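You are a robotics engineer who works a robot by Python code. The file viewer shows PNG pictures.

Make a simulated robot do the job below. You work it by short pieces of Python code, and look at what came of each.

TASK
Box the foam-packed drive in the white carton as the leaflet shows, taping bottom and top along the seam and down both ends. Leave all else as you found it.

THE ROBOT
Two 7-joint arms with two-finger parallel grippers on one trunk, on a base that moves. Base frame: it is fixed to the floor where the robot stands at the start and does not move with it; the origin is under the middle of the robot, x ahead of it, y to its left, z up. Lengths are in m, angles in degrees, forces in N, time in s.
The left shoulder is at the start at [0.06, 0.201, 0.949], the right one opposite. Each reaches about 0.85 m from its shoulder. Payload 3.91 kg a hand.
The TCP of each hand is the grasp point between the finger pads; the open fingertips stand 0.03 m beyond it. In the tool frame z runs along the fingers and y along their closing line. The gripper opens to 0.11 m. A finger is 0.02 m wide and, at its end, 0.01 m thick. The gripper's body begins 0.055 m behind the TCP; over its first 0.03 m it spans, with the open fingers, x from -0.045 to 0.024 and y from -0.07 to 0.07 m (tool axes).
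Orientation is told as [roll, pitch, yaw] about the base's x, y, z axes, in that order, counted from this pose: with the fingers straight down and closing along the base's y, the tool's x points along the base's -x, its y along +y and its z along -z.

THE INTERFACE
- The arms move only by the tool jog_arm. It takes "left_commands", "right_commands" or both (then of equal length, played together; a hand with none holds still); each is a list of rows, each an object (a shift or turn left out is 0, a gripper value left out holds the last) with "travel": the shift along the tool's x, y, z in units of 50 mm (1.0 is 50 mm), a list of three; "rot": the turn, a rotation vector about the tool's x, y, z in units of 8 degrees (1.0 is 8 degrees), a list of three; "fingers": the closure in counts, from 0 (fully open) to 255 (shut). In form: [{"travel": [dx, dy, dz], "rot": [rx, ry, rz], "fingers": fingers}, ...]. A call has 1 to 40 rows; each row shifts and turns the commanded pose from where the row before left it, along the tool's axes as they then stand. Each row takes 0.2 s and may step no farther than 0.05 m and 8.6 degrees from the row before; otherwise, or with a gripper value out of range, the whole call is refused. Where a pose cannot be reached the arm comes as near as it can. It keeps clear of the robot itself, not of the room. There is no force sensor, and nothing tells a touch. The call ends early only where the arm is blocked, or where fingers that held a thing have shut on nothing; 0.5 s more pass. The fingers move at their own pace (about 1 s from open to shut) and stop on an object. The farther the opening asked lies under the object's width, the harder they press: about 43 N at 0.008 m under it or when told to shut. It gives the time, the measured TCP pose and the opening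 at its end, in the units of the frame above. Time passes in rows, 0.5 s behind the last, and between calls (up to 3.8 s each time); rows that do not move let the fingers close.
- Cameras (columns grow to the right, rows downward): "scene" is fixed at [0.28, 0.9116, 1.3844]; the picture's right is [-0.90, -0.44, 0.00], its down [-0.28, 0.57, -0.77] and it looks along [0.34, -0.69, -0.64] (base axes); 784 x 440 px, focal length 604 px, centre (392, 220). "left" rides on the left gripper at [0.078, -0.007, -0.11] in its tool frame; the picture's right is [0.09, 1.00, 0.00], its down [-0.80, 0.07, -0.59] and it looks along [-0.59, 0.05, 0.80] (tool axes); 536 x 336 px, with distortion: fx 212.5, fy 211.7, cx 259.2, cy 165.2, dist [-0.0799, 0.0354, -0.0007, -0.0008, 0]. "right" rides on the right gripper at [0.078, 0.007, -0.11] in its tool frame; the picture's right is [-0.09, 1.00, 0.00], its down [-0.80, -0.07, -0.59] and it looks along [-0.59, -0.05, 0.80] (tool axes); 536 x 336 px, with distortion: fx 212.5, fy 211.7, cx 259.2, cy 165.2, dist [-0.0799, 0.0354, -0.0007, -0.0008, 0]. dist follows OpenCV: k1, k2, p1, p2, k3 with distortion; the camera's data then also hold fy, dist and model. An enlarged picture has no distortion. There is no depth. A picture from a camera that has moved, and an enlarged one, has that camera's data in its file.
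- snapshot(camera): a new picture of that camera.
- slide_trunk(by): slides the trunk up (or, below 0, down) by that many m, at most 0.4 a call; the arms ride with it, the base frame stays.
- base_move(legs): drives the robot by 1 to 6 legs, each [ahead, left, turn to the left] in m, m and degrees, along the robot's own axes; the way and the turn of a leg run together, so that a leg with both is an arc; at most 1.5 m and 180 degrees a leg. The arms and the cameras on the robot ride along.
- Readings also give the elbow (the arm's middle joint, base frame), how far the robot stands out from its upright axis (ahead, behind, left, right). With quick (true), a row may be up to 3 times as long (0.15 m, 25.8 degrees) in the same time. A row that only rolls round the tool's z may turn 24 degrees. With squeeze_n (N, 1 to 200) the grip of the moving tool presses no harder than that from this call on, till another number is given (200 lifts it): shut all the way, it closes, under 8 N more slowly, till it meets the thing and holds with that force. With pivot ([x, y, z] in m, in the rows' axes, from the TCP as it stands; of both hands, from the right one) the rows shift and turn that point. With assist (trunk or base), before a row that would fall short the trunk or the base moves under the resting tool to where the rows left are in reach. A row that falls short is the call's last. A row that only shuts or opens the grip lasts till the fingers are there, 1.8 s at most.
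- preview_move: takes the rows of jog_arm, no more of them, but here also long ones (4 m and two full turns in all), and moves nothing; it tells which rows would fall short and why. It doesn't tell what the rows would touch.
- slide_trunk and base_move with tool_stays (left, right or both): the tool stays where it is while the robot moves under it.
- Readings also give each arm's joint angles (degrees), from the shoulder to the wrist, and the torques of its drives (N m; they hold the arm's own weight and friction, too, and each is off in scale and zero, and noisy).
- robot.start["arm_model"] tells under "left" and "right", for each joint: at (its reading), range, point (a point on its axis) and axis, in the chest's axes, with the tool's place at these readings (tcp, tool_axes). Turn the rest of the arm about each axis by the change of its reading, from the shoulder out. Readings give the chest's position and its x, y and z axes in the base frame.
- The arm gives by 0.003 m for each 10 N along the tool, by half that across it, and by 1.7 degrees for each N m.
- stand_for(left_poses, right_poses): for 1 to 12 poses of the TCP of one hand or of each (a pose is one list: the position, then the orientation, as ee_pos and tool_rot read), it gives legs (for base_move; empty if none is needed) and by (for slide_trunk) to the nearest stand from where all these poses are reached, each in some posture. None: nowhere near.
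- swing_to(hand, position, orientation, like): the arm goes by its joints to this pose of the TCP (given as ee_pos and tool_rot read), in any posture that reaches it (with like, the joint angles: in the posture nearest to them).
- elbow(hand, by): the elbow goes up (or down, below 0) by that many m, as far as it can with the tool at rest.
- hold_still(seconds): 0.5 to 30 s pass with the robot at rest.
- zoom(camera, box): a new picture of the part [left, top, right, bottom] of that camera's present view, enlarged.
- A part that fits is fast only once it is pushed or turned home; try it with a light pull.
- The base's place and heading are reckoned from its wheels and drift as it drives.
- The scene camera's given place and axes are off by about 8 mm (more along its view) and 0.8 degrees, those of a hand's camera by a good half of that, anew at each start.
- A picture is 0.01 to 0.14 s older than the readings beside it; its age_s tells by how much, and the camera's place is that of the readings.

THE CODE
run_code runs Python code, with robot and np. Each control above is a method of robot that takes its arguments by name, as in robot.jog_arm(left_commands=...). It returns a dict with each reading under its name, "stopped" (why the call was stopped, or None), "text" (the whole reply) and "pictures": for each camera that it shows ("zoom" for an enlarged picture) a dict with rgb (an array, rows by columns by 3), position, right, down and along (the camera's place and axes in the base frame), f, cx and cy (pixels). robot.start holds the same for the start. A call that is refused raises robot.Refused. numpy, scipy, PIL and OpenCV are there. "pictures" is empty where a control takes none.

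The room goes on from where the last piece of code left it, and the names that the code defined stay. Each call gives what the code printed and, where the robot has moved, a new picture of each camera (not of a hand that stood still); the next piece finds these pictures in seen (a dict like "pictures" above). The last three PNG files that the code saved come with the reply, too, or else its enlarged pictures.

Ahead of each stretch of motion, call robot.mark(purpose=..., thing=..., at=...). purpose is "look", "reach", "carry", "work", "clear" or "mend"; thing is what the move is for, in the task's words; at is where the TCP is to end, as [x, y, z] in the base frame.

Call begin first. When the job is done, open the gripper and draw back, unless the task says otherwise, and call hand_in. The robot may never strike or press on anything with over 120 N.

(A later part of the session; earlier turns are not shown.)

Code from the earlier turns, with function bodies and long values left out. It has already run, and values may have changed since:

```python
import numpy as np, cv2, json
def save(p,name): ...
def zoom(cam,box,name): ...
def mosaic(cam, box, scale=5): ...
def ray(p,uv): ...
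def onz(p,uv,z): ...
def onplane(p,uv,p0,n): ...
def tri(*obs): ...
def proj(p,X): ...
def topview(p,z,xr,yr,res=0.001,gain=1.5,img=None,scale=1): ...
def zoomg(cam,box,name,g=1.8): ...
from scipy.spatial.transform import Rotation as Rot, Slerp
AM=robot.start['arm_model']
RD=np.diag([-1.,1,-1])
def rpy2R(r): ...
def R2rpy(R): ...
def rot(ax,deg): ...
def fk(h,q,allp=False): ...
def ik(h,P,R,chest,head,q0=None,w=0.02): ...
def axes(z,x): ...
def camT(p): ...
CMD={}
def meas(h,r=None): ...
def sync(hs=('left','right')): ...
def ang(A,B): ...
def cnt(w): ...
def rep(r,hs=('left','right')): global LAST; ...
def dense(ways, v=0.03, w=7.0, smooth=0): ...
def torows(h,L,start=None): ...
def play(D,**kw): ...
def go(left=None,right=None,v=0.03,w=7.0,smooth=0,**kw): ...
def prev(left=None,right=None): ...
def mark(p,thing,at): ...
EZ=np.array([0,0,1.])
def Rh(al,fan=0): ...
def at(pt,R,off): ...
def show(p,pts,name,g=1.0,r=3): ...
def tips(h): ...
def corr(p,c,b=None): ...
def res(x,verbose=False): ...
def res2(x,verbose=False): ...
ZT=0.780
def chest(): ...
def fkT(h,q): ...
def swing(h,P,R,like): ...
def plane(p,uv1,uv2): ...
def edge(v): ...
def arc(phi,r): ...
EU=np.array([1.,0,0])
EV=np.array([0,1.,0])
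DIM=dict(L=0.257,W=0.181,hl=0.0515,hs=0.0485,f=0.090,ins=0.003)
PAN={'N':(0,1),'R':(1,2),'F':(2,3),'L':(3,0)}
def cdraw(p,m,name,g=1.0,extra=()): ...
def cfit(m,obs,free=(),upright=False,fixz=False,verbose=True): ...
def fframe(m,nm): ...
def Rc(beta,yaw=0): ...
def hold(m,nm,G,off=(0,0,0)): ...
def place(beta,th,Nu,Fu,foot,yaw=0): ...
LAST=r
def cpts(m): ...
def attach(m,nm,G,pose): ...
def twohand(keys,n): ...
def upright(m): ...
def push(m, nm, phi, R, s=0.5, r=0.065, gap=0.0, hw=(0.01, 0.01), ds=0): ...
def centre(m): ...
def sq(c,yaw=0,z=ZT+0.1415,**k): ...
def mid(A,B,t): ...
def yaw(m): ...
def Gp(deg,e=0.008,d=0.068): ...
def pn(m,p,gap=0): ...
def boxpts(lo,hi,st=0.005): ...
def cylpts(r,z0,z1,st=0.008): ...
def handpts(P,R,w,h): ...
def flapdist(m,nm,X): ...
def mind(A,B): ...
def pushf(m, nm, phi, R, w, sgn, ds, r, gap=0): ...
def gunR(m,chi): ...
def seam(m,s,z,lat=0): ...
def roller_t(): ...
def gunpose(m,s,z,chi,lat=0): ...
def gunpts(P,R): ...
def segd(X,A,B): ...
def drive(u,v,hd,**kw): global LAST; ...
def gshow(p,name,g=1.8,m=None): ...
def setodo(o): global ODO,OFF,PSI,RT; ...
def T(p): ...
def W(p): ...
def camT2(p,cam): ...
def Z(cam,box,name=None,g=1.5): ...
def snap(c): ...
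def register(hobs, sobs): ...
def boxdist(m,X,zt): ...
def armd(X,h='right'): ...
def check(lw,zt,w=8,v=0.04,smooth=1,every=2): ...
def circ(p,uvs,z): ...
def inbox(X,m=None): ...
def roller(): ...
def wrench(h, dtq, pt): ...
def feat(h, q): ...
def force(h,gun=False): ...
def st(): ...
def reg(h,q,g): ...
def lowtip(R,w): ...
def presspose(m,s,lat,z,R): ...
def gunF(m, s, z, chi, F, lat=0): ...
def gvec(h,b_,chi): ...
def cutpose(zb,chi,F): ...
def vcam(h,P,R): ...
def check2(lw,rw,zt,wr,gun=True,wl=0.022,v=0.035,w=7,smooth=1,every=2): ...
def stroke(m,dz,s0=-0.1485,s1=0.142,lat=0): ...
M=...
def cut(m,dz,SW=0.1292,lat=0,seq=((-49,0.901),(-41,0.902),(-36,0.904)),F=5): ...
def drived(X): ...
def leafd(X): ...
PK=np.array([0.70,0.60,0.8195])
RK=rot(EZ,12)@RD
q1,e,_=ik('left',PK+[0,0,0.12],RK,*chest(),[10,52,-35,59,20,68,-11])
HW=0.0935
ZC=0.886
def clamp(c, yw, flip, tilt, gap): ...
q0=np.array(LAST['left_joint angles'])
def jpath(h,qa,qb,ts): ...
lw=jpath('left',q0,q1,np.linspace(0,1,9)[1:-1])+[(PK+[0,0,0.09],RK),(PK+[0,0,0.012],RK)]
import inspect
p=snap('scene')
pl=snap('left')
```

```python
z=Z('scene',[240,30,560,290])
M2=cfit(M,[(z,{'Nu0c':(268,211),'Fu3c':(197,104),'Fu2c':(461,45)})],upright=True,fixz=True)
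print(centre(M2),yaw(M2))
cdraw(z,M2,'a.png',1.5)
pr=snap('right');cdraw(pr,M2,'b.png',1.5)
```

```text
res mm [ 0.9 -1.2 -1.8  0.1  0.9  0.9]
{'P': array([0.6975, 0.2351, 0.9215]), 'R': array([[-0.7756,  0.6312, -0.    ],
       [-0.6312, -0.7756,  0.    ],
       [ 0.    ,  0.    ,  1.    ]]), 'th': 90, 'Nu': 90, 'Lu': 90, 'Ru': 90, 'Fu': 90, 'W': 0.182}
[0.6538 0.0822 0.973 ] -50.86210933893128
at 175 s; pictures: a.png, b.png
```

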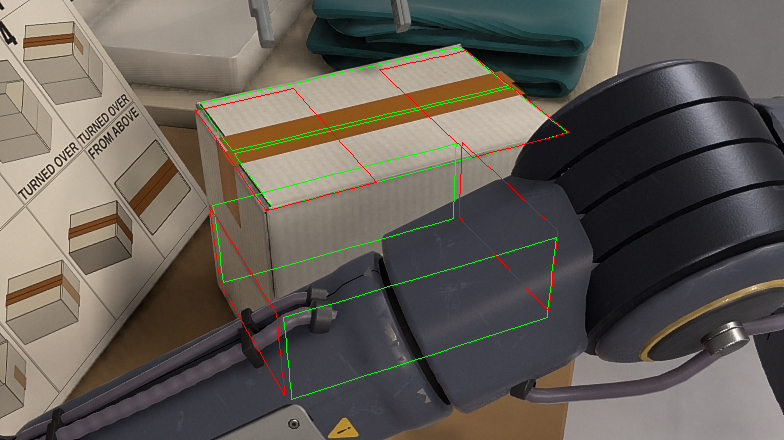

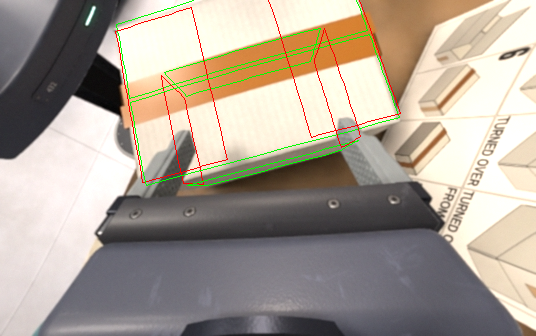

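```python
M=M2
def lead(c,yw,yh,flip,tilt,gap,w):
    # box at yaw yw, hands oriented for yaw yh; the leading fingertip edge keeps its spot on the wall
    B=Rc(90,yw);t=-B[:,0];n=B[:,1];th=-Rc(90,yh)[:,0];out=[];a=w/2+0.009
    for sg,(P,R) in zip((1,-1),clamp(c,yh,flip,tilt,gap)):
        e=np.sign(tilt)*0.01;up=rot(-n,flip+1e-9)@EZ;sy=np.sign(sg*th@R[:,1])
        out.append((np.array(c)+e*up+sg*(a*t-(HW+gap)*n)-R@np.array([-e,sy*a,.03]),R))
    return out
FL=[(0.886,0,30),(0.95,30,20),(0.97,60,10),(0.97,90,0.01),(0.97,120,-10),(0.95,150,-18),(0.869,180,-25)]
c0=centre(M)[:2]
for yh in(-70,-75,-80):
    q={'left':[15,46,-9,102,58,58,-147],'right':[36,68,46,81,-6,57,-102]};print(yh)
    for z_,f_,t_ in FL:
        o=[]
        for h,(P,R) in zip(q,clamp([0.645,0.088,z_],yh,f_,t_,-0.004)):
            s=ik(h,P,R,*chest(),q[h]);q[h]=s[0];o.append((s[0].astype(int).tolist(),s[1],s[2].round(2).tolist()))
        print('  ',f_,o)
print(HW,ZC,EU,EV)
```

```text
-70
   0 [([20, 42, -1, 113, 69, 46, -154], 0.0, [0.42, 0.42, 1.29]), ([29, 73, 46, 67, -8, 72, -105], 0.0, [0.49, -0.33, 1.12])]
   30 [([21, 41, -2, 105, 61, 66, -117], 0.0, [0.42, 0.42, 1.29]), ([23, 76, 44, 52, 3, 94, -78], 0.0, [0.51, -0.3, 1.11])]
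   60 [([26, 45, 1, 105, 66, 74, -93], 0.0, [0.43, 0.44, 1.27]), ([24, 78, 42, 51, 14, 97, -51], 0.0, [0.51, -0.3, 1.1])]
   90 [([30, 46, 4, 111, 75, 73, -73], 0.0, [0.42, 0.45, 1.26]), ([28, 75, 38, 61, 24, 88, -26], 0.0, [0.5, -0.32, 1.11])]
   120 [([30, 41, 4, 120, 85, 65, -50], 0.0, [0.4, 0.45, 1.28]), ([29, 66, 32, 72, 31, 76, -2], 0.0, [0.48, -0.34, 1.15])]
   150 [([26, 37, 2, 121, 85, 56, -17], 0.0, [0.4, 0.43, 1.3]), ([24, 61, 23, 75, 32, 72, 26], 0.0, [0.48, -0.32, 1.19])]
   180 [([20, 48, -6, 111, 74, 53, 18], 0.0, [0.44, 0.41, 1.26]), ([15, 69, 12, 64, 27, 78, 53], 0.0, [0.52, -0.27, 1.16])]
-75
   0 [([19, 44, -2, 108, 62, 50, -149], 0.0, [0.43, 0.41, 1.28]), ([33, 70, 46, 74, -7, 65, -103], 0.0, [0.48, -0.35, 1.13])]
   30 [([20, 44, -2, 99, 56, 71, -113], 0.0, [0.43, 0.41, 1.28]), ([28, 72, 44, 61, 5, 86, -78], 0.0, [0.5, -0.32, 1.12])]
   60 [([25, 47, 1, 99, 61, 78, -89], 0.0, [0.44, 0.43, 1.26]), ([28, 74, 42, 60, 16, 89, -52], 0.0, [0.5, -0.32, 1.11])]
   90 [([29, 48, 3, 105, 70, 76, -68], 0.0, [0.43, 0.45, 1.25]), ([32, 72, 38, 69, 26, 81, -29], 0.0, [0.48, -0.34, 1.12])]
   120 [([29, 43, 3, 114, 79, 68, -43], 0.0, [0.41, 0.44, 1.28]), ([32, 63, 33, 80, 34, 70, -5], 0.0, [0.47, -0.35, 1.17])]
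   150 [([24, 39, -1, 115, 77, 59, -10], 0.0, [0.4, 0.43, 1.3]), ([26, 58, 24, 82, 35, 66, 24], 0.0, [0.47, -0.33, 1.21])]
   180 [([18, 49, -8, 106, 68, 58, 23], 0.0, [0.45, 0.4, 1.26]), ([17, 66, 12, 71, 30, 71, 52], 0.0, [0.5, -0.28, 1.18])]
-80
   0 [([18, 46, -4, 102, 56, 55, -145], 0.0, [0.44, 0.41, 1.28]), ([36, 68, 47, 81, -6, 58, -102], 0.0, [0.46, -0.37, 1.13])]
   30 [([19, 47, -3, 93, 52, 76, -110], 0.0, [0.44, 0.41, 1.27]), ([32, 69, 45, 69, 6, 78, -77], 0.0, [0.48, -0.34, 1.13])]
   60 [([24, 50, 1, 92, 58, 82, -85], 0.0, [0.45, 0.43, 1.25]), ([33, 71, 43, 68, 18, 81, -54], 0.0, [0.48, -0.35, 1.12])]
   90 [([28, 50, 3, 99, 66, 79, -63], 0.0, [0.44, 0.44, 1.24]), ([36, 69, 39, 77, 29, 74, -32], 0.0, [0.47, -0.36, 1.13])]
   120 [([27, 44, 2, 108, 73, 70, -38], 0.0, [0.42, 0.44, 1.27]), ([35, 61, 33, 87, 38, 63, -9], 0.0, [0.45, -0.37, 1.18])]
   150 [([22, 41, -3, 109, 71, 63, -5], 0.0, [0.42, 0.42, 1.29]), ([28, 55, 24, 89, 39, 60, 20], 0.0, [0.45, -0.34, 1.22])]
   180 [([16, 51, -10, 100, 63, 62, 27], 0.0, [0.46, 0.39, 1.25]), ([19, 62, 11, 79, 34, 65, 49], 0.0, [0.49, -0.29, 1.19])]
0.0935 0.886 [1. 0. 0.] [0. 1. 0.]
at 175 s; pictures: none, as the robot has not moved
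```

```python
for yh,cc in((-51,c0),(-51,[0.62,0.06]),(-58,[0.63,0.07])):
    q={'left':[20,42,-1,113,69,46,-154],'right':[29,73,46,67,-8,72,-105]};print(yh,cc)
    for z_,f_,t_ in FL:
        o=[]
        for h,(P,R) in zip(q,clamp([*cc,z_],yh,f_,t_,-0.004)):
            s=ik(h,P,R,*chest(),q[h]);q[h]=s[0];o.append((s[0].astype(int).tolist(),s[1],s[2].round(2).tolist()))
            if h=='right': o.append(round(leafd(np.vstack(list(handpts(P,R,0.07,h).values()))),3))
        print('  ',f_,o)
```

```text
-51 [0.6538 0.0822]
   0 [([-16, 49, -39, 131, 115, 66, -172], 0.0, [0.45, 0.27, 1.31]), ([10, 87, 42, 25, -11, 106, -115], 0.0, [0.54, -0.21, 1.07]), np.float64(0.093)]
   30 [([-8, 42, -36, 125, 97, 75, -136], 0.0, [0.44, 0.31, 1.32]), ([9, 85, 40, 26, 0, 115, -83], 0.026, [0.54, -0.21, 1.09]), np.float64(0.089)]
   60 [([4, 44, -25, 125, 99, 83, -114], 0.0, [0.45, 0.35, 1.3]), ([14, 89, 54, 28, 0, 115, -46], 0.0316, [0.54, -0.23, 1.06]), np.float64(0.086)]
   90 [([13, 47, -14, 130, 107, 83, -96], 0.0, [0.45, 0.38, 1.28]), ([16, 92, 60, 24, 0, 115, -13], 0.0135, [0.54, -0.23, 1.03]), np.float64(0.102)]
   120 [([16, 43, -6, 138, 120, 75, -74], 0.0, [0.43, 0.4, 1.29]), ([19, 87, 53, 31, 4, 107, 15], 0.0, [0.53, -0.25, 1.06]), np.float64(0.137)]
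   150 [([17, 38, -1, 139, 125, 60, -44], 0.0, [0.41, 0.4, 1.31]), ([18, 82, 44, 36, 4, 101, 41], 0.0, [0.53, -0.26, 1.09]), np.float64(0.128)]
   180 [([22, 47, 0, 129, 113, 49, -11], 0.0, [0.44, 0.42, 1.26]), ([8, 93, 34, 14, -1, 113, 61], 0.0, [0.55, -0.19, 1.04]), np.float64(0.078)]
-51 [0.62, 0.06]
   0 [([-29, 57, -49, 138, 122, 78, -172], 0.0, [0.46, 0.19, 1.3]), ([19, 80, 43, 45, -12, 98, -115], 0.0, [0.53, -0.27, 1.1]), np.float64(0.127)]
   30 [([-19, 46, -45, 133, 103, 83, -141], 0.0, [0.44, 0.26, 1.32]), ([13, 82, 39, 33, 0, 115, -85], 0.0117, [0.54, -0.24, 1.1]), np.float64(0.123)]
   60 [([-4, 47, -31, 133, 103, 89, -120], 0.0, [0.46, 0.32, 1.3]), ([19, 86, 53, 36, 0, 115, -47], 0.0185, [0.53, -0.26, 1.06]), np.float64(0.119)]
   90 [([8, 49, -17, 137, 111, 88, -103], 0.0, [0.46, 0.36, 1.27]), ([21, 90, 59, 33, 0, 115, -14], 0.0006, [0.53, -0.26, 1.04]), np.float64(0.136)]
   120 [([13, 46, -6, 144, 124, 81, -82], 0.0, [0.45, 0.39, 1.28]), ([27, 81, 51, 48, 6, 100, 13], 0.0, [0.51, -0.31, 1.07]), np.float64(0.172)]
   150 [([14, 40, -1, 145, 132, 66, -52], 0.0, [0.42, 0.39, 1.3]), ([24, 75, 42, 51, 6, 95, 38], 0.0, [0.51, -0.3, 1.11]), np.float64(0.163)]
   180 [([20, 49, 0, 136, 121, 52, -21], 0.0, [0.45, 0.41, 1.26]), ([16, 82, 30, 39, 1, 101, 59], 0.0, [0.53, -0.25, 1.09]), np.float64(0.113)]
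-58 [0.63, 0.07]
   0 [([-13, 47, -37, 129, 106, 65, -172], 0.0, [0.45, 0.28, 1.31]), ([23, 77, 44, 53, -10, 89, -111], 0.0, [0.51, -0.3, 1.1]), np.float64(0.136)]
   30 [([-6, 42, -34, 123, 89, 76, -134], 0.0, [0.44, 0.32, 1.32]), ([15, 82, 42, 33, 0, 113, -81], 0.0, [0.53, -0.24, 1.09]), np.float64(0.135)]
   60 [([5, 44, -24, 123, 91, 83, -112], 0.0, [0.45, 0.36, 1.3]), ([19, 87, 55, 33, 0, 115, -45], 0.0021, [0.53, -0.26, 1.06]), np.float64(0.129)]
   90 [([13, 46, -15, 128, 99, 82, -93], 0.0, [0.45, 0.39, 1.28]), ([25, 84, 50, 44, 10, 104, -18], 0.0, [0.52, -0.29, 1.06]), np.float64(0.149)]
   120 [([16, 42, -9, 136, 110, 75, -70], 0.0, [0.43, 0.4, 1.29]), ([28, 75, 43, 57, 15, 91, 8], 0.0, [0.5, -0.32, 1.1]), np.float64(0.184)]
   150 [([15, 37, -6, 137, 113, 61, -38], 0.0, [0.41, 0.4, 1.31]), ([25, 70, 34, 60, 15, 86, 34], 0.0, [0.5, -0.31, 1.14]), np.float64(0.172)]
   180 [([17, 47, -7, 127, 102, 52, -5], 0.0, [0.45, 0.4, 1.27]), ([17, 77, 23, 48, 10, 92, 58], 0.0, [0.53, -0.26, 1.12]), np.float64(0.122)]
at 175 s; pictures: none, as the robot has not moved
```

```python
YH=-70;WF=0.045;y0=yaw(M)
pre=lead([*c0,ZC+0.012],y0,YH,0,30,0.03,WF)
qL0=ik('left',PK+[0,0,0.085],RK,*chest(),LAST['left_joint angles'])[0]
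qL1=ik('left',*pre[0],*chest(),[20,42,-1,113,69,46,-154]);print(qL0,qL1)
qR0=np.array(LAST['right_joint angles']);qR1=ik('right',*pre[1],*chest(),[29,73,46,67,-8,72,-105]);print(qR0,qR1)
ts=np.linspace(0,1,11)[1:]
LW=jpath('left',qL0,qL1[0],ts);RW=jpath('right',qR0,qR1[0],ts)
def fixends(Wy,A0,A,B,ts):
    # blend out the FK error at both ends
    dA=A[0]-A0;dB=B[0]-Wy[-1][0];rv=Rot.from_matrix(B[1]@Wy[-1][1].T).as_rotvec()
    return [(p+dA*(1-t)+dB*t,Rot.from_rotvec(rv*t).as_matrix()@r) for (p,r),t in zip(Wy,ts)]
LW=fixends(LW,fkT('left',qL0)[0],(PK+[0,0,0.085],RK),pre[0],ts);RW=fixends(RW,fkT('right',qR0)[0],CMD['right'],pre[1],ts)
GP=gunpts(PK,RK)
def allp(P,R,w,h): return np.vstack(list(handpts(P,R,w,h).values()))
for (p,r),(p2,r2) in zip(LW,RW):
    X=allp(p,r,WF,'left');X2=allp(p2,r2,0.07,'right')
    print(p.round(3),[round(1000*x) for x in(boxdist(M,X,0.977),drived(X),leafd(X),mind({'a':X},GP),X[:,2].min()-ZT)],p2.round(3),[round(1000*x) for x in(boxdist(M,X2,0.977),leafd(X2),X2[:,2].min()-ZT)])
```

```text
[ 38.  55.  14.  45. -30.  72. -12.] (array([  28.,   36.,    3.,  121.,   65.,   45., -157.]), 0.0, array([0.3865, 0.4372, 1.3026]))
[ 11.7  60.5  42.7  54.1 -13.6  88.   84.8] (array([  23.,   78.,   45.,   43.,   -8.,   87., -106.]), 0.0, array([ 0.5163, -0.2918,  1.099 ]))
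[0.7   0.544 0.893] [251, 55, 229, 22, 78] [ 0.721 -0.009  1.021] [10, 188, 203]
[0.695 0.489 0.886] [203, 31, 215, 30, 67] [ 0.725 -0.013  1.009] [7, 183, 184]
[0.685 0.438 0.884] [157, 11, 194, 63, 63] [ 0.729 -0.017  0.998] [18, 183, 167]
[0.672 0.391 0.886] [115, 12, 195, 78, 64] [ 0.733 -0.022  0.987] [13, 168, 152]
[0.657 0.349 0.89 ] [88, 18, 207, 85, 70] [ 0.736 -0.027  0.975] [7, 153, 141]
[0.64  0.312 0.896] [64, 26, 223, 97, 78] [ 0.739 -0.031  0.963] [0, 140, 128]
[0.622 0.28  0.903] [44, 45, 241, 111, 88] [ 0.742 -0.036  0.951] [2, 128, 119]
[0.603 0.254 0.908] [34, 47, 259, 131, 98] [ 0.744 -0.041  0.939] [9, 123, 114]
[0.583 0.233 0.912] [29, 44, 277, 154, 96] [ 0.746 -0.047  0.927] [17, 119, 111]
[0.56  0.216 0.914] [30, 44, 296, 178, 96] [ 0.747 -0.052  0.914] [26, 111, 96]
at 175 s; pictures: none, as the robot has not moved
```

```python
LW2=[(p+np.array([0,0,0.035])*np.sin(np.pi*t),r) for (p,r),t in zip(LW,ts)]
RW2=[(p+np.array([0.0,-0.03,0.025])*np.sin(np.pi*t)**0.7 if t<1 else p,r,WF if i==0 else None) for i,((p,r),t) in enumerate(zip(RW,ts))]
ok=True
for (p,r),(p2,r2,_) in zip(LW2,RW2):
    X=allp(p,r,WF,'left');X2=allp(p2,r2,0.07,'right')
    d=[round(1000*x) for x in(boxdist(M,X,0.977),drived(X),mind({'a':X},GP),boxdist(M,X2,0.977))];print(d);ok&=min(d)>15
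prev(right=RW2)
if ok:
    mark('carry','tape gun',PK)
    go(left=[(PK-[0,0,0.0005],RK,None,2)])
    print(force('left',1))
    mark('clear','tape gun',PK+[0,0,0.085])
    go(left=[(PK-[0,0,0.0005],RK,WF,1),(PK+[0,0,0.085],RK)])
```

```text
[251, 63, 32, 25]
[203, 51, 41, 29]
[157, 39, 76, 39]
[115, 45, 105, 44]
[88, 53, 115, 38]
[64, 60, 120, 30]
[44, 70, 130, 25]
[34, 68, 142, 25]
[29, 55, 158, 27]
[30, 44, 178, 26]
every row is in reach
t 175.6 stopped: None chest [0.1518 0.0542 1.0782]
  left [0.6989 0.5991 0.8195] err mm [-1.1 -0.9  0.5] deg [ 0.2 -0.1  0.2] w 0.0217 
     q [39.7, 61.9, 13.3, 45.8, -31.6, 64.0, -10.6] tq [-5.88, -20.62, 2.26, -6.0, 0.03, 0.44, 0.08] elb [0.43 0.49 1.16]
[ 0.1739 -0.1383 -0.3857]
t 177.9 stopped: None chest [0.1503 0.0535 1.078 ]
  left [0.6991 0.6009 0.9066] err mm [-0.9  0.9  2.1] deg [0.1 0.  0.2] w 0.0451 
     q [38.3, 54.1, 15.7, 45.9, -31.6, 72.6, -10.6] tq [-4.89, -17.9, 2.01, -5.41, 0.02, 0.16, 0.11] elb [0.42 0.48 1.2 ]
at 178 s; pictures: scene, left
```

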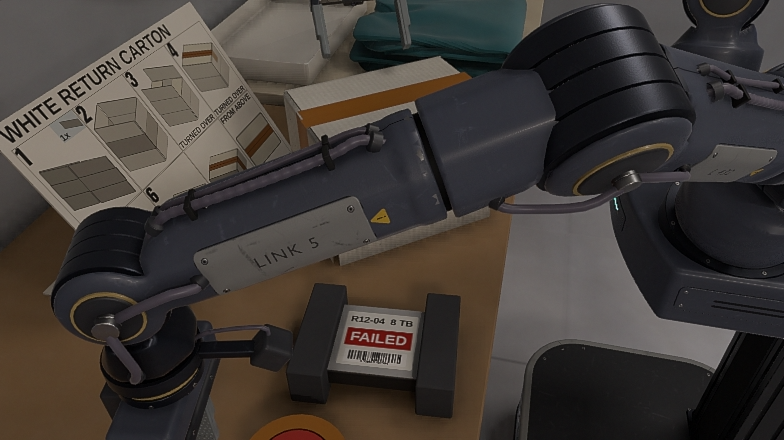

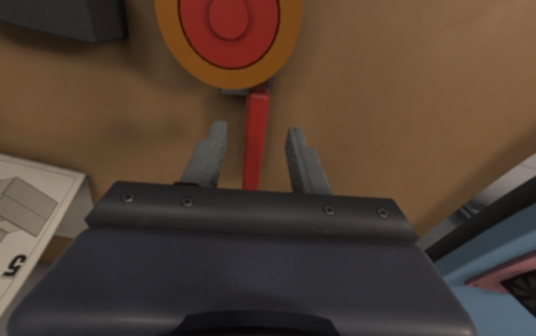

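```python
PKpic=snap('left');PKmeas=meas('left')
mark('reach','white carton',pre[0][0])
go(left=LW2,right=RW2,v=0.04,w=8,smooth=1)
z=Z('scene',[240,30,560,290]);cdraw(z,M,'a.png',1.5,tips('left'))
pl=snap('left');cdraw(pl,M,'b.png',1.5);pr=snap('right');cdraw(pr,M,'c.png',1.2)
print(force('left'),force('right'))
```

```text
t 184.6 stopped: None chest [0.1505 0.0541 1.0788]
  left [0.56   0.2158 0.9143] err mm [-0.  -0.4 -0. ] deg [0.2 0.2 0.1] w 0.0451 
     q [73.0, 57.8, 61.6, 120.9, -16.4, 24.3, -86.4] tq [-2.93, -11.28, 5.04, 0.55, 0.48, -0.11, 0.16] elb [0.29 0.57 1.15]
  right [ 0.747  -0.0516  0.9159] err mm [-0.4  0.2  1.6] deg [ 0.2 -0.   0.4] w 0.0444 
     q [28.5, 87.7, 75.6, 43.5, -37.4, 92.1, -95.0] tq [-7.07, -18.6, 6.09, 1.11, 1.16, 0.02, 0.09] elb [ 0.51 -0.3   1.04]
[ 0.4732 -1.6285 -0.8545] [-0.4542  0.2535 -0.2533]
at 185 s; pictures: scene, right, left, a.png, b.png, c.png
```

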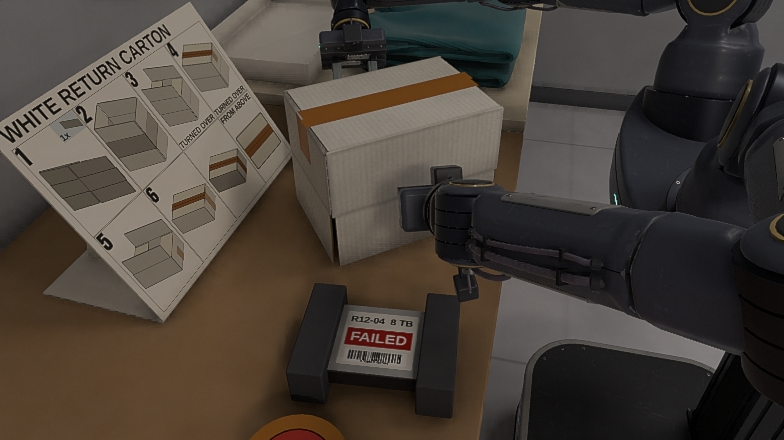

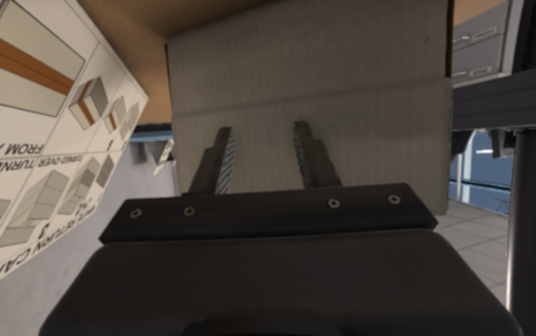

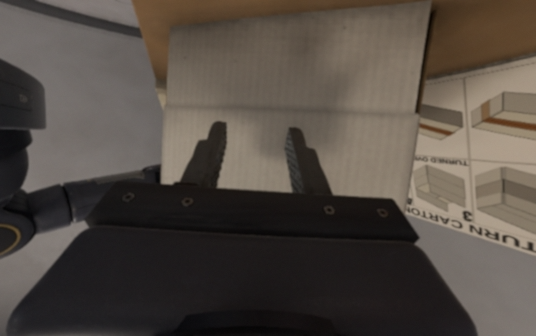

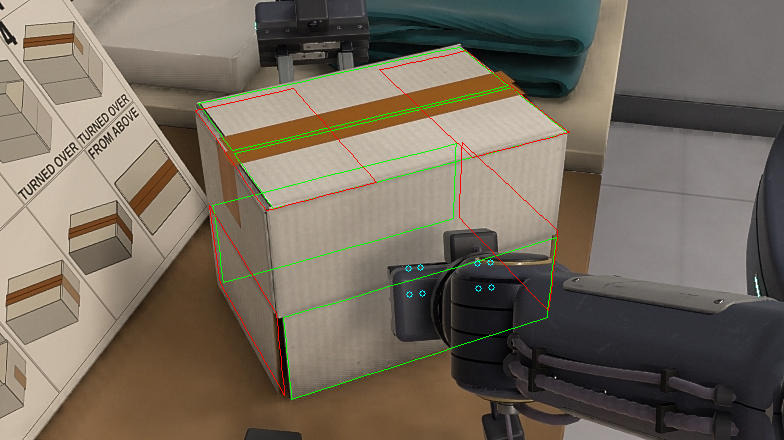

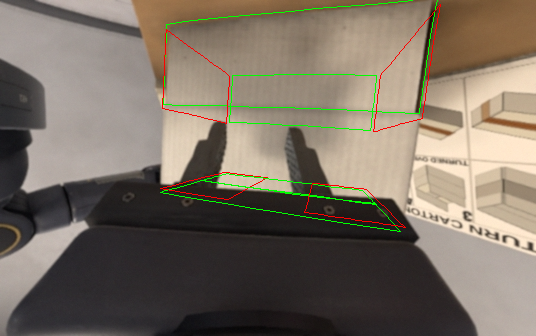

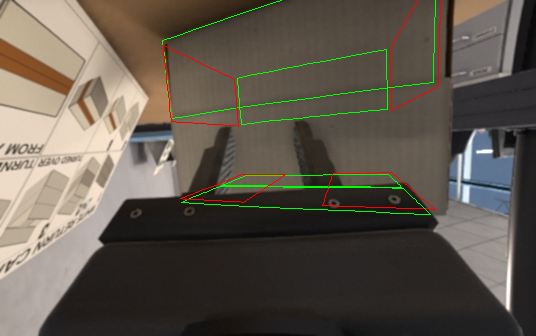

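```python
oL={'Nd1c':(164,105),'Nd1t':(170,27),'Nd0c':(419,113),'Nd0t':(432,2)};oR={'Fd2c':(450,77),'Fd3c':(172,118),'Fd3t':(168,43)}
for ob in([(pl,oL)],[(pr,oR)],[(pl,oL),(pr,oR)]):
    m=cfit(M,ob,upright=True,fixz=True);print(inbox(centre(m)),yaw(m))
c1=centre(m)[:2];CF=np.array([0.648,0.08])
def flipways(c,g):
    o=[clamp([*c,z_],YH,f_,t_,g) for z_,f_,t_ in [(0.90,1,30),(0.93,14,26),(0.955,35,20),(0.97,60,11),(0.972,90,0.01),(0.968,120,-10),(0.945,147,-18),(0.91,168,-23),(0.882,179,-25)]]
    return [x[0] for x in o],[x[1] for x in o]
a,b=flipways(CF,-0.005)
prev(left=a,right=b)
# lowest point of the carton along the way
for z_,f_ in [(0.90,1),(0.93,14),(0.955,35),(0.97,60),(0.972,90),(0.968,120),(0.945,147),(0.91,168),(0.882,179)]:
    f=np.radians(f_);print(f_,round(min(z_+h*np.cos(f)-0.133*np.sin(f) for h in(-0.106,0.091))-ZT,3),end='; ')
```

```text
res mm [ 0.3  0.7 -0.3 -0.2  0.   1.2 -0.1 -0.3]
{'P': array([0.7003, 0.2304, 0.9215]), 'R': array([[-0.7718,  0.6359, -0.    ],
       [-0.6359, -0.7718,  0.    ],
       [ 0.    ,  0.    ,  1.    ]]), 'th': 90, 'Nu': 90, 'Lu': 90, 'Ru': 90, 'Fu': 90, 'W': 0.182}
[-0.0002  0.0062  0.973 ] -50.51321067938064
res mm [-0.9 -1.3  2.   0.6 -1.  -1.8]
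{'P': array([0.6816, 0.2292, 0.9215]), 'R': array([[-0.7248,  0.689 , -0.    ],
       [-0.689 , -0.7248,  0.    ],
       [ 0.    ,  0.    ,  1.    ]]), 'th': 90, 'Nu': 90, 'Lu': 90, 'Ru': 90, 'Fu': 90, 'W': 0.182}
[-0.0087  0.0044  0.973 ] -46.44967256475961
res mm [-4.6  0.2 -5.7 -1.1 -2.7  0.2 -3.3 -3.6 -5.7  1.7 -4.1  0.1 -7.7 -5.1]
{'P': array([0.695 , 0.2312, 0.9215]), 'R': array([[-0.7671,  0.6416, -0.    ],
       [-0.6416, -0.7671,  0.    ],
       [ 0.    ,  0.    ,  1.    ]]), 'th': 90, 'Nu': 90, 'Lu': 90, 'Ru': 90, 'Fu': 90, 'W': 0.182}
[-0.0031  0.0032  0.973 ] -50.09014661402808
every row is in reach
1 0.012; 14 0.015; 35 0.012; 60 0.022; 90 0.059; 120 0.027; 147 0.016; 168 0.013; 179 0.009;
at 185 s; pictures: scene
```

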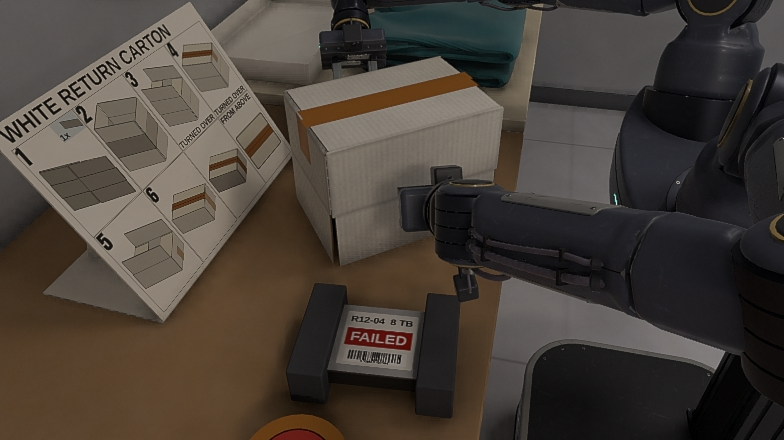

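```python
c1=seam(M,-0.002,0,0.005)[:2];CF=c1+[-0.006,0.002]
Ws=[lead([*c1,ZC],y0,YH,0,30,0.006,WF),lead([*c1,ZC],y0-2,YH,0,30,-0.001,WF),lead([*(c1+CF)/2,ZC],-61,YH,0,30,-0.003,WF),clamp([*CF,ZC],YH,0,30,-0.005)]
mark('work','white carton',Ws[-1][0][0])
go(left=[(*x[0],None,2) for x in Ws],right=[(*x[1],None,2) for x in Ws])
B=Rc(90,YH);print(force('left')@B,force('right')@B)
M=sq(CF,YH,Nu=90,Fu=90,Lu=90,Ru=90)
z=Z('scene',[240,30,560,290]);cdraw(z,M,'a.png',1.5,tips('left'))
```

```text
t 186.6 stopped: None chest [0.1501 0.0518 1.0782]
  left [0.608  0.1961 0.9028] err mm [-0.5  4.8  0.5] deg [ 0.5 -0.1  0.7] w 0.045 
     q [62.9, 60.9, 57.7, 113.1, -16.9, 22.4, -83.8] tq [-8.32, -9.02, 8.07, 3.04, 0.87, 0.41, 0.06] elb [0.34 0.56 1.14]
  right [ 0.6904 -0.0379  0.9047] err mm [ 0.1 -4.6  2.4] deg [-0.3 -0.2  0.5] w 0.0449 
     q [38.3, 87.0, 75.7, 65.0, -39.3, 82.3, -88.7] tq [-12.84, -13.44, 7.88, 4.25, 2.57, -0.72, 0.18] elb [ 0.47 -0.35  1.02]
[ -2.4693 -10.2968  -1.0208] [ 3.0221 12.0253 -0.2581]
at 187 s; pictures: scene, right, left, a.png
```

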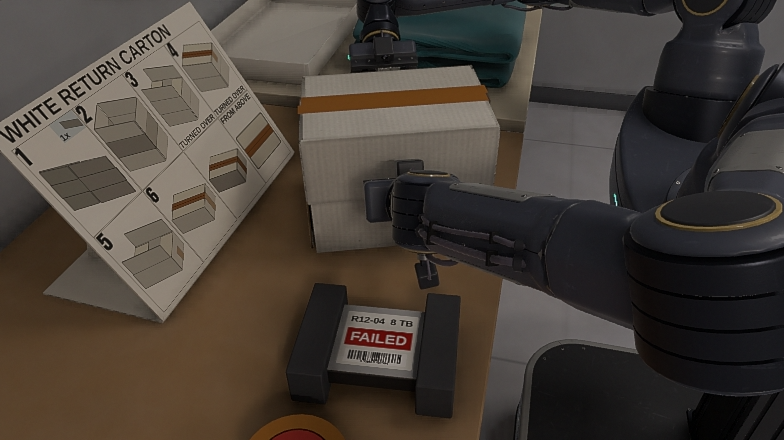

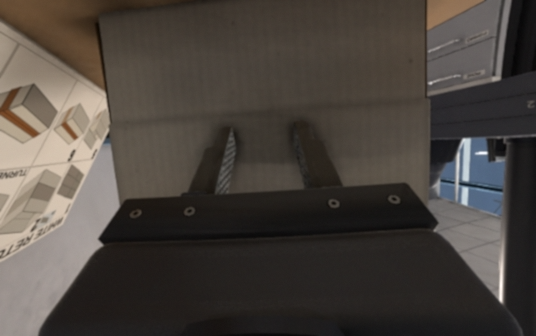

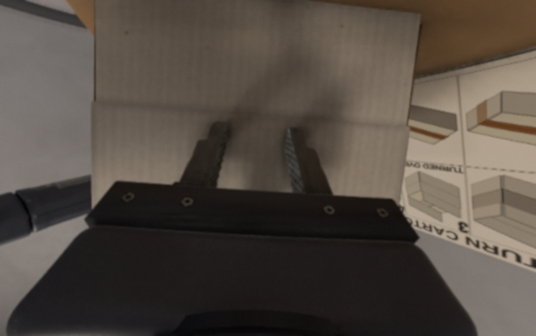

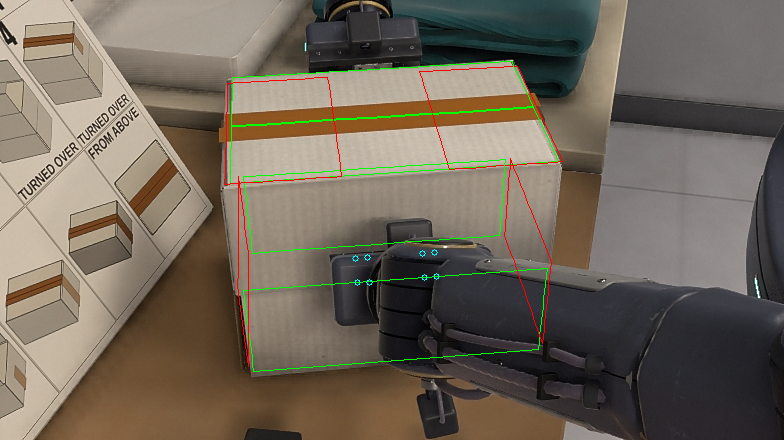

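```python
o=[clamp([*CF,z_],YH,f_,t_,-0.006) for z_,f_,t_ in [(0.905,1,30),(0.938,14,26),(0.965,35,20),(0.977,60,11),(0.98,90,0.01),(0.973,120,-10),(0.952,147,-18),(0.915,168,-23),(0.88,180,-25)]]
mark('carry','white carton',o[-1][0][0])
go(left=[x[0] for x in o],right=[x[1] for x in o],v=0.025,w=7,smooth=1)
print(force('left')@B,force('right')@B)
M=sq(CF,YH,z=ZT+0.054+0.012,Nd=90,Fd=90,Ld=90,Rd=90)
z=Z('scene',[240,30,560,290]);cdraw(z,M,'a.png',1.5,tips('left'))
```

```text
t 193.6 stopped: None chest [0.1504 0.0517 1.0781]
  left [0.6048 0.1953 0.8933] err mm [-3.9  4.5 -0.3] deg [ 0.6 -0.1 -0.2] w 0.045 
     q [45.1, 49.5, 28.3, 111.8, 49.7, 33.2, 35.0] tq [-7.1, -11.2, 7.75, -1.14, 1.38, 1.56, 0.31] elb [0.39 0.5  1.22]
  right [ 0.6914 -0.0402  0.8953] err mm [ 1.4 -7.4  1.7] deg [-0.3 -0.6 -1.2] w 0.0447 
     q [27.6, 71.7, 36.4, 63.7, 4.2, 75.1, 66.2] tq [-13.06, -14.0, 8.43, 3.08, 1.68, 1.71, -0.13] elb [ 0.49 -0.33  1.13]
[ 3.8471 -9.8451 -1.9048] [-2.9351 12.9203  0.0288]
at 194 s; pictures: scene, right, left, a.png
```

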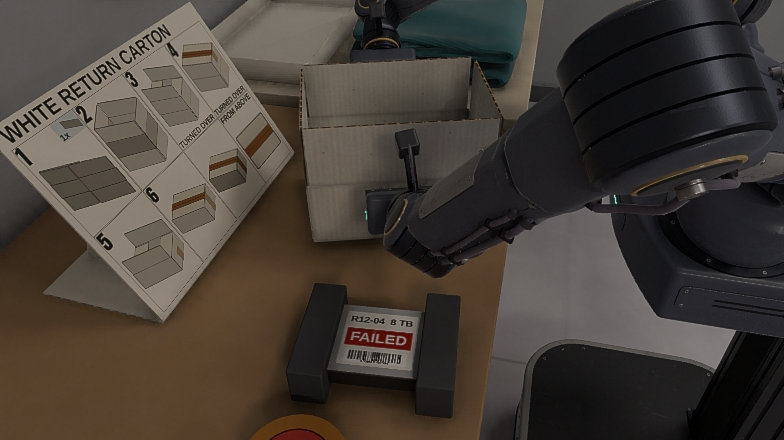

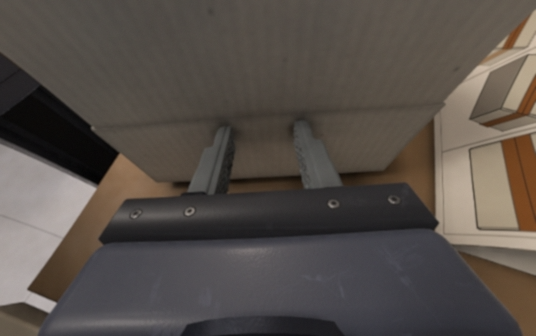

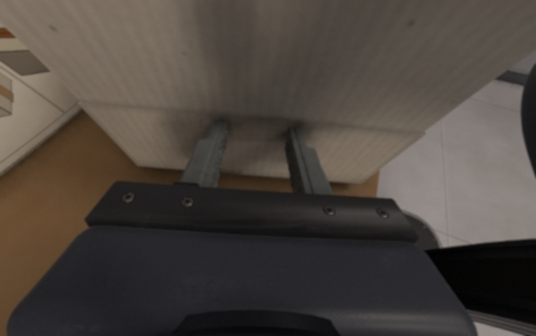

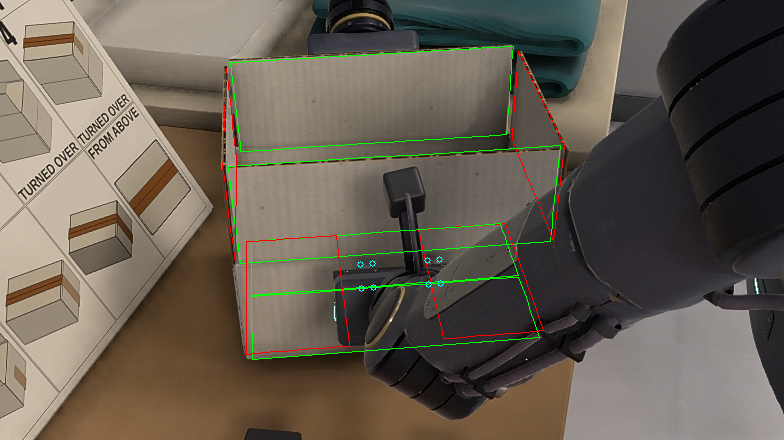

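```python
DZ=-0.088
def stroke2(m,dz,s0=-0.1485,s1=0.142,lat=0):
    A,Bq,C=stroke(m,dz,s0,s1,lat)
    C=[gunF(m,s1-0.015,0.9835+dz,-55,(0,6),lat)]
    for a_ in(20,45,70,90):
        t=np.radians(a_);C.append(gunF(m,s1-0.0125+0.0125*np.sin(t),dz+0.968+0.0145*np.cos(t),-57,(6.5*np.sin(t),5.5*np.cos(t)),lat))
    C+=[gunF(m,s1,z+dz,-58,(7,0),lat) for z in(0.958,0.947,0.936,0.925,0.914,0.902)]
    return A,Bq,C
for cc,yw in(((0.648,0.08),-52),((0.635,0.08),-52),((0.635,0.08),-48),((0.635,0.10),-50),((0.635,0.06),-50)):
    m=sq(cc,yw,z=ZT+0.054);A,Bq,C=stroke2(m,DZ);Wy=A+Bq+C+cut(m,DZ,seq=((-38,0.913),(-30,0.916)),F=4.5)+[gunpose(m,0.162,0.948+DZ,-34)]
    ds=[];q=[20,60,20,100,20,-60,0];qs=[];ch,hd=chest()
    for wp in Wy:
        X=np.vstack(list({**gunpts(wp[0],wp[1]),**handpts(wp[0],wp[1],.022,'left')}.values()));ds.append((leafd(X),X[:,2].min()-ZT))
    print(cc,yw,np.min(ds,0).round(3),min(v[0] for v in cpts(m).values()).round(3))
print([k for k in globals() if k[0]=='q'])
```

```text
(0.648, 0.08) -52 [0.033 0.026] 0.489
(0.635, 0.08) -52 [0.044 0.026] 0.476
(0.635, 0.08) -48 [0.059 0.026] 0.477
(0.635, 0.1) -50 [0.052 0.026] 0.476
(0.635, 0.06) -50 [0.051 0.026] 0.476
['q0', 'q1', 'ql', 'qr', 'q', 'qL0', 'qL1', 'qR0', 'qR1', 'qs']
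at 194 s; pictures: none, as the robot has not moved
```

```python
CT=np.array([0.642,0.08]);YT=-50;zc=0.8675
Ws=[clamp([*CF,zc+0.001],YH,180,-25,-0.005),lead([*(CF+CT)/2,zc],-60,YH,180,-25,-0.004,WF),lead([*CT,zc],YT+1,YH,180,-25,-0.003,WF)]
mark('carry','white carton',Ws[-1][0][0])
go(left=[(*x[0],None,2) for x in Ws],right=[(*x[1],None,2) for x in Ws])
B=Rc(90,YT);print(force('left')@B,force('right')@B)
M=sq(CT,YT,z=ZT+0.054,Nd=90,Fd=90,Ld=90,Rd=90)
z=Z('scene',[240,30,560,290]);cdraw(z,M,'a.png',1.5,tips('left'))
zd=Z('scene',[250,270,500,430],'b.png',2.0)
```

```text
t 195.1 stopped: None chest [0.1503 0.0519 1.078 ]
  left [0.5655 0.1883 0.8828] err mm [-0.5  0.6  1.7] deg [ 0.4 -0.1  0.7] w 0.045 
     q [51.7, 51.2, 31.9, 119.7, 53.5, 27.4, 25.6] tq [-4.67, -10.97, 5.27, 0.79, 0.15, 1.7, 0.1] elb [0.37 0.52 1.21]
  right [ 0.7156 -0.0297  0.8829] err mm [-2.4 -2.   1.8] deg [-0.1 -0.5  0.3] w 0.0446 
     q [23.6, 76.9, 35.4, 53.3, 3.8, 80.1, 66.1] tq [-9.12, -17.26, 6.81, -1.29, 1.61, 0.41, 0.09] elb [ 0.51 -0.3   1.11]
[-0.9075 -0.8934 -2.6277] [ 2.4467  3.2057 -0.3877]
at 195 s; pictures: scene, right, left, a.png, b.png
```

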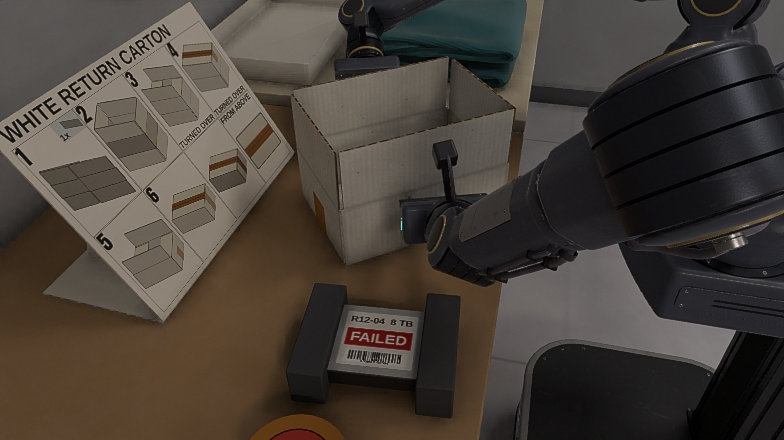

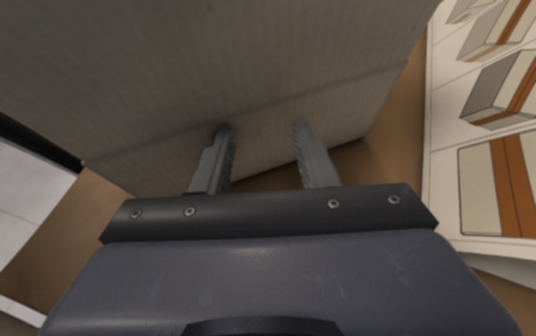

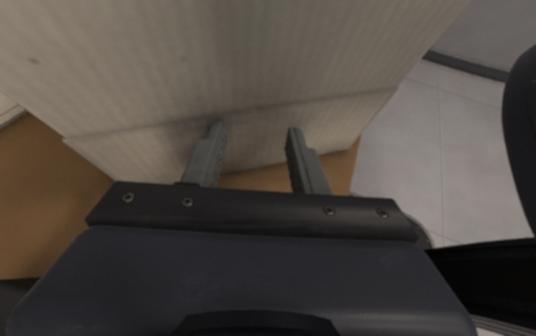

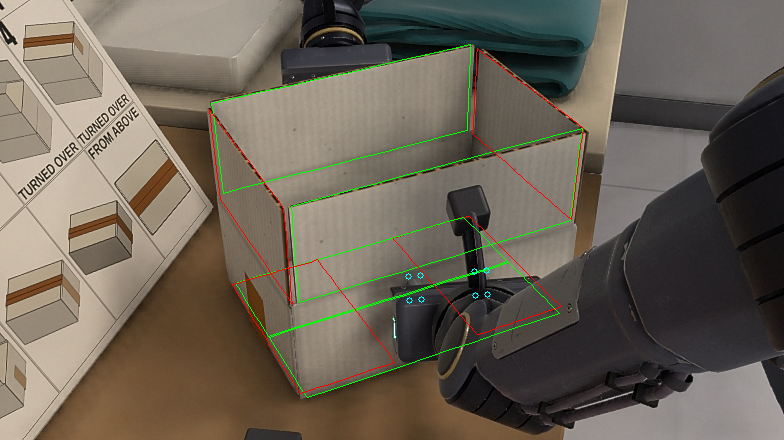

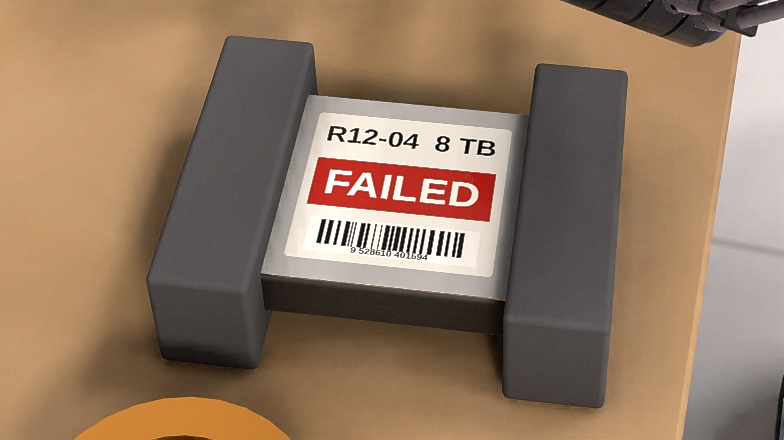

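```python
D4=[onz(zd,uv,0.819) for uv in((307,95),(527,115),(505,301),(262,273))];print(np.round(D4,4))
F4=[onz(zd,uv,0.831) for uv in((226,36),(628,69),(613,331),(146,281))];print(np.round(F4,4),np.mean(F4,0))
e1=D4[0]-D4[1];e2=D4[3]-D4[2];print(np.degrees(np.arctan2(e1[1],e1[0])),np.degrees(np.arctan2(e2[1],e2[0])),np.mean(D4,0))
RDr=rot(EZ,6.5)@RD;PD=np.array([0.596,0.380,0.819]);H=PD+[0,0,0.065]
qa=np.array(LAST['left_joint angles']);qb=ik('left',H,RDr,*chest(),[30,45,10,90,-20,50,0]);print(qb)
n_=M['R'][:,1];t_=-M['R'][:,0]
RSH=rot(EZ,40)@Rh(90,12)
PW=seam(M,-0.085,1.03,0.19)
qra=np.array(LAST['right_joint angles']);qrb=ik('right',PW,RSH,*chest(),qra);print(qrb)
LW=fixends(jpath('left',qa,qb[0],ts),fkT('left',qa)[0],CMD['left'],(H,RDr),ts)
RW=fixends(jpath('right',qra,qrb[0],ts),fkT('right',qra)[0],CMD['right'],(PW,RSH),ts)
for (p,r),(p2,r2) in zip(LW,RW):
    X=allp(p,r,0.11,'left');X2=allp(p2,r2,0.11,'right')
    print(p.round(3),[round(1000*x) for x in(boxdist(M,X,0.977),drived(X))],p2.round(3),[round(1000*x) for x in(boxdist(M,X2,0.977),leafd(X2))])
```

```text
[[0.6527 0.3389 0.819 ]
 [0.5522 0.3275 0.819 ]
 [0.5402 0.4279 0.819 ]
 [0.6405 0.4379 0.819 ]]
[[0.6967 0.3226 0.831 ]
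 [0.5113 0.3002 0.831 ]
 [0.4946 0.4402 0.831 ]
 [0.6808 0.4609 0.831 ]] [0.5959 0.381  0.831 ]
6.46147260139052 5.694161768363952 [0.5964 0.383  0.819 ]
(array([ 19.,  34.,   3., 103., -32.,  42.,  14.]), 0.0, array([0.3884, 0.4064, 1.3204]))
(array([  8.,  44.,  25.,  68., -26.,  82.,  69.]), 0.0, array([ 0.4421, -0.2641,  1.2953]))
[0.562 0.192 0.875] [0, 44] [ 0.715 -0.034  0.893] [0, 113]
[0.558 0.199 0.868] [0, 34] [ 0.713 -0.04   0.905] [0, 123]
[0.555 0.211 0.861] [0, 30] [ 0.711 -0.048  0.917] [7, 135]
[0.553 0.226 0.856] [5, 20] [ 0.709 -0.057  0.931] [16, 146]
[0.554 0.244 0.851] [18, 2] [ 0.707 -0.066  0.945] [26, 157]
[0.557 0.266 0.85 ] [32, 0] [ 0.706 -0.076  0.96 ] [37, 166]
[0.562 0.292 0.852] [47, 0] [ 0.704 -0.086  0.976] [48, 175]
[0.571 0.32  0.857] [63, 0] [ 0.703 -0.097  0.993] [59, 185]
[0.582 0.349 0.868] [81, 0] [ 0.701 -0.109  1.011] [70, 197]
[0.596 0.38  0.884] [93, 22] [ 0.699 -0.12   1.03 ] [85, 209]
at 195 s; pictures: none, as the robot has not moved
```

```python
PD=np.array([0.596,0.380,0.819]);H=PD+[0,0,0.06]
(Pl,Rl),(Pr,Rr)=CMD['left'],CMD['right']
LW=[(Pl-0.028*n_+[0,0,0.005],mid(Rl,RDr,0.04)),(np.array([0.555,0.285,0.912]),mid(Rl,RDr,0.48),0.11),(np.array([0.585,0.355,0.905]),mid(Rl,RDr,0.87)),(H,RDr)]
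RW=[(Pr+0.028*n_+[0,0,0.008],mid(Rr,RSH,0.04)),(Pr*0.5+PW*0.5+0.015*n_,mid(Rr,RSH,0.5),0.11),(Pr*0.1+PW*0.9,mid(Rr,RSH,0.9)),(PW,RSH)]
D=dense({'left':LW,'right':RW},0.035,8,1);o=[]
for i,((p,r,_),(p2,r2,_)) in enumerate(zip(D['left'],D['right'])):
    w_=WF if i<2 else 0.11
    X=allp(p,r,w_,'left');X2=allp(p2,r2,w_,'right');o.append([round(1000*x) for x in(boxdist(M,X,0.977),drived(X),boxdist(M,X2,0.977))])
print(o)
if np.min(o[1:])>=10:
    mark('reach','foam-packed drive',PD)
    go(left=LW,right=RW,v=0.035,w=8,smooth=1)
    pl=snap('left');show(pl,D4+F4+tips('left'),'a.png',1.5,2)
    z=Z('scene',[240,30,560,290]);cdraw(z,M,'b.png',1.5)
    zd2=Z('scene',[250,230,500,430]);show(zd2,tips('left'),'c.png',2,2)
```

```text
[[11, 44, 12], [28, 50, 28], [17, 55, 21], [21, 63, 25], [25, 61, 29], [31, 49, 34], [37, 38, 38], [44, 32, 43], [50, 32, 47], [55, 31, 51], [60, 30, 55], [65, 30, 60], [71, 32, 64], [78, 33, 69], [85, 30, 75], [90, 21, 82], [93, 17, 85]]
t 199.6 stopped: None chest [0.1502 0.0518 1.0781]
  left [0.5934 0.3803 0.8808] err mm [-2.6  0.3  1.8] deg [ 0.1 -0.1  0. ] w 0.1102 
     q [20.5, 34.0, 5.3, 103.4, -34.5, 42.0, 16.0] tq [-3.96, -12.0, 1.96, -3.3, 0.0, -0.03, 0.12] elb [0.39 0.41 1.32]
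  right [ 0.6978 -0.1194  1.0313] err mm [-1.3  0.8  1.3] deg [-0.1 -0.3 -0. ] w 0.11 
     q [8.0, 42.8, 24.2, 69.2, -25.5, 81.5, 69.3] tq [-6.27, -15.35, 4.48, -5.04, 0.28, 0.05, 0.04] elb [ 0.44 -0.26  1.3 ]
at 200 s; pictures: scene, right, left, a.png, b.png, c.png
```

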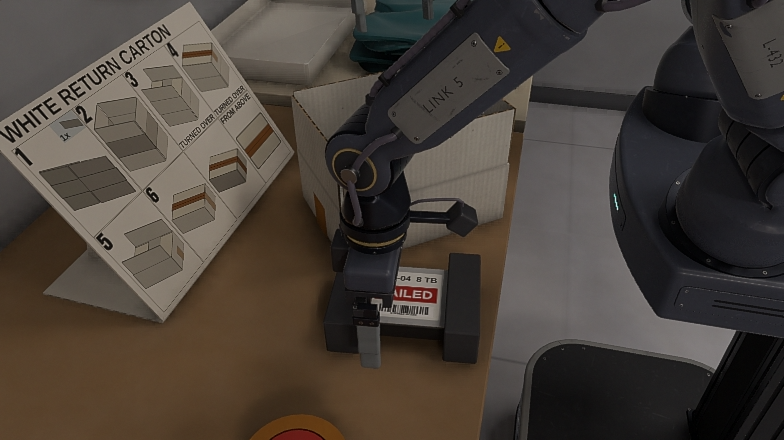

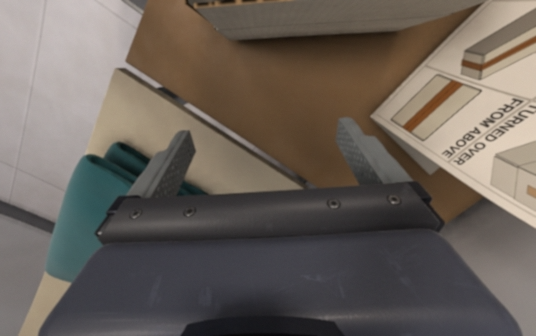

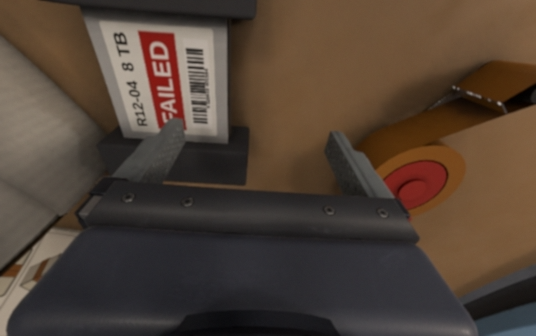

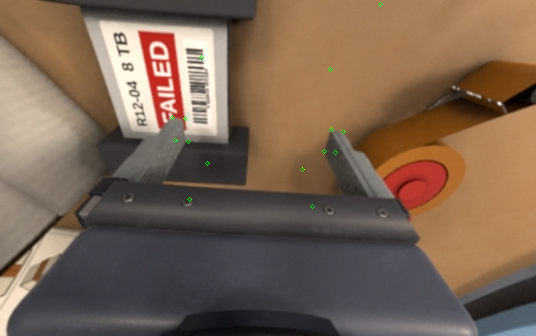

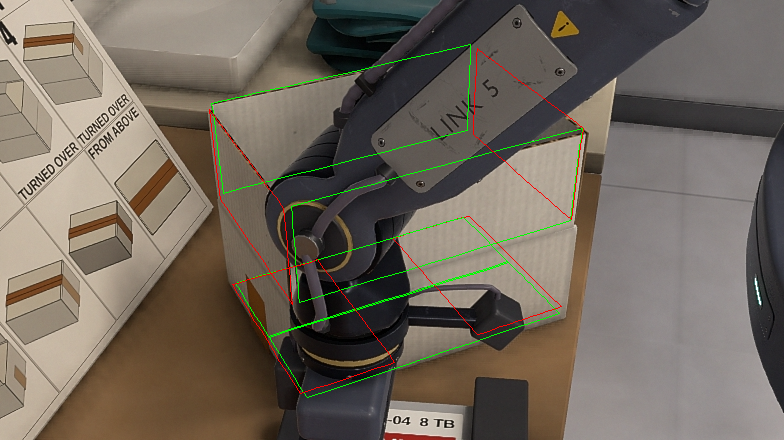

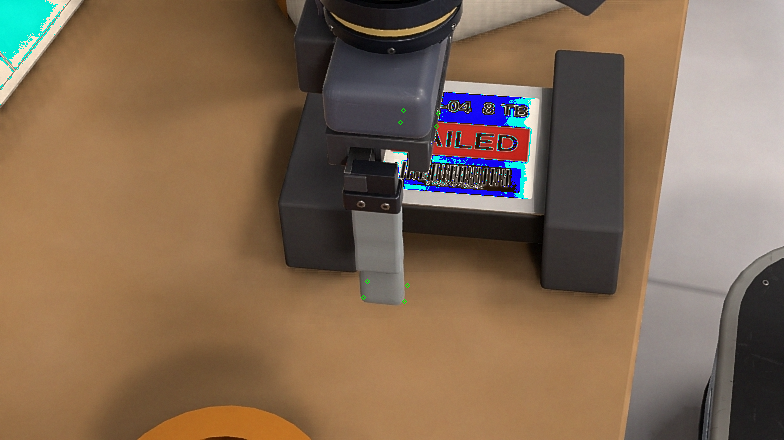

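```python
zd2=Z('scene',[250,230,500,430],'a.png',2.0)
zl=Z('left',[60,0,360,200],'b.png',1.6)
print([onz(zd2,uv,0.831).round(4) for uv in((556,50),(625,54),(623,221),(545,217),(279,201),(308,92))])
print([onz(zd2,uv,0.819).round(4) for uv in((553,88),(545,213),(405,206))])
print([onz(pl,uv,0.819).round(4) for uv in((124,138),(229,142),(226,21),(83,9))])
```

```text
[array([0.5386, 0.226 , 0.831 ]), array([0.497 , 0.2199, 0.831 ]), array([0.4803, 0.3515, 0.831 ]), array([0.5212, 0.3585, 0.831 ]), array([0.6641, 0.381 , 0.831 ]), array([0.6755, 0.2963, 0.831 ])]
[array([0.5362, 0.2471, 0.819 ]), array([0.5231, 0.3454, 0.819 ]), array([0.5994, 0.3585, 0.819 ])]
[array([0.6382, 0.2568, 0.819 ]), array([0.6231, 0.3578, 0.819 ]), array([0.5249, 0.3435, 0.819 ]), array([0.5371, 0.2463, 0.819 ])]
at 200 s; pictures: a.png, b.png
```

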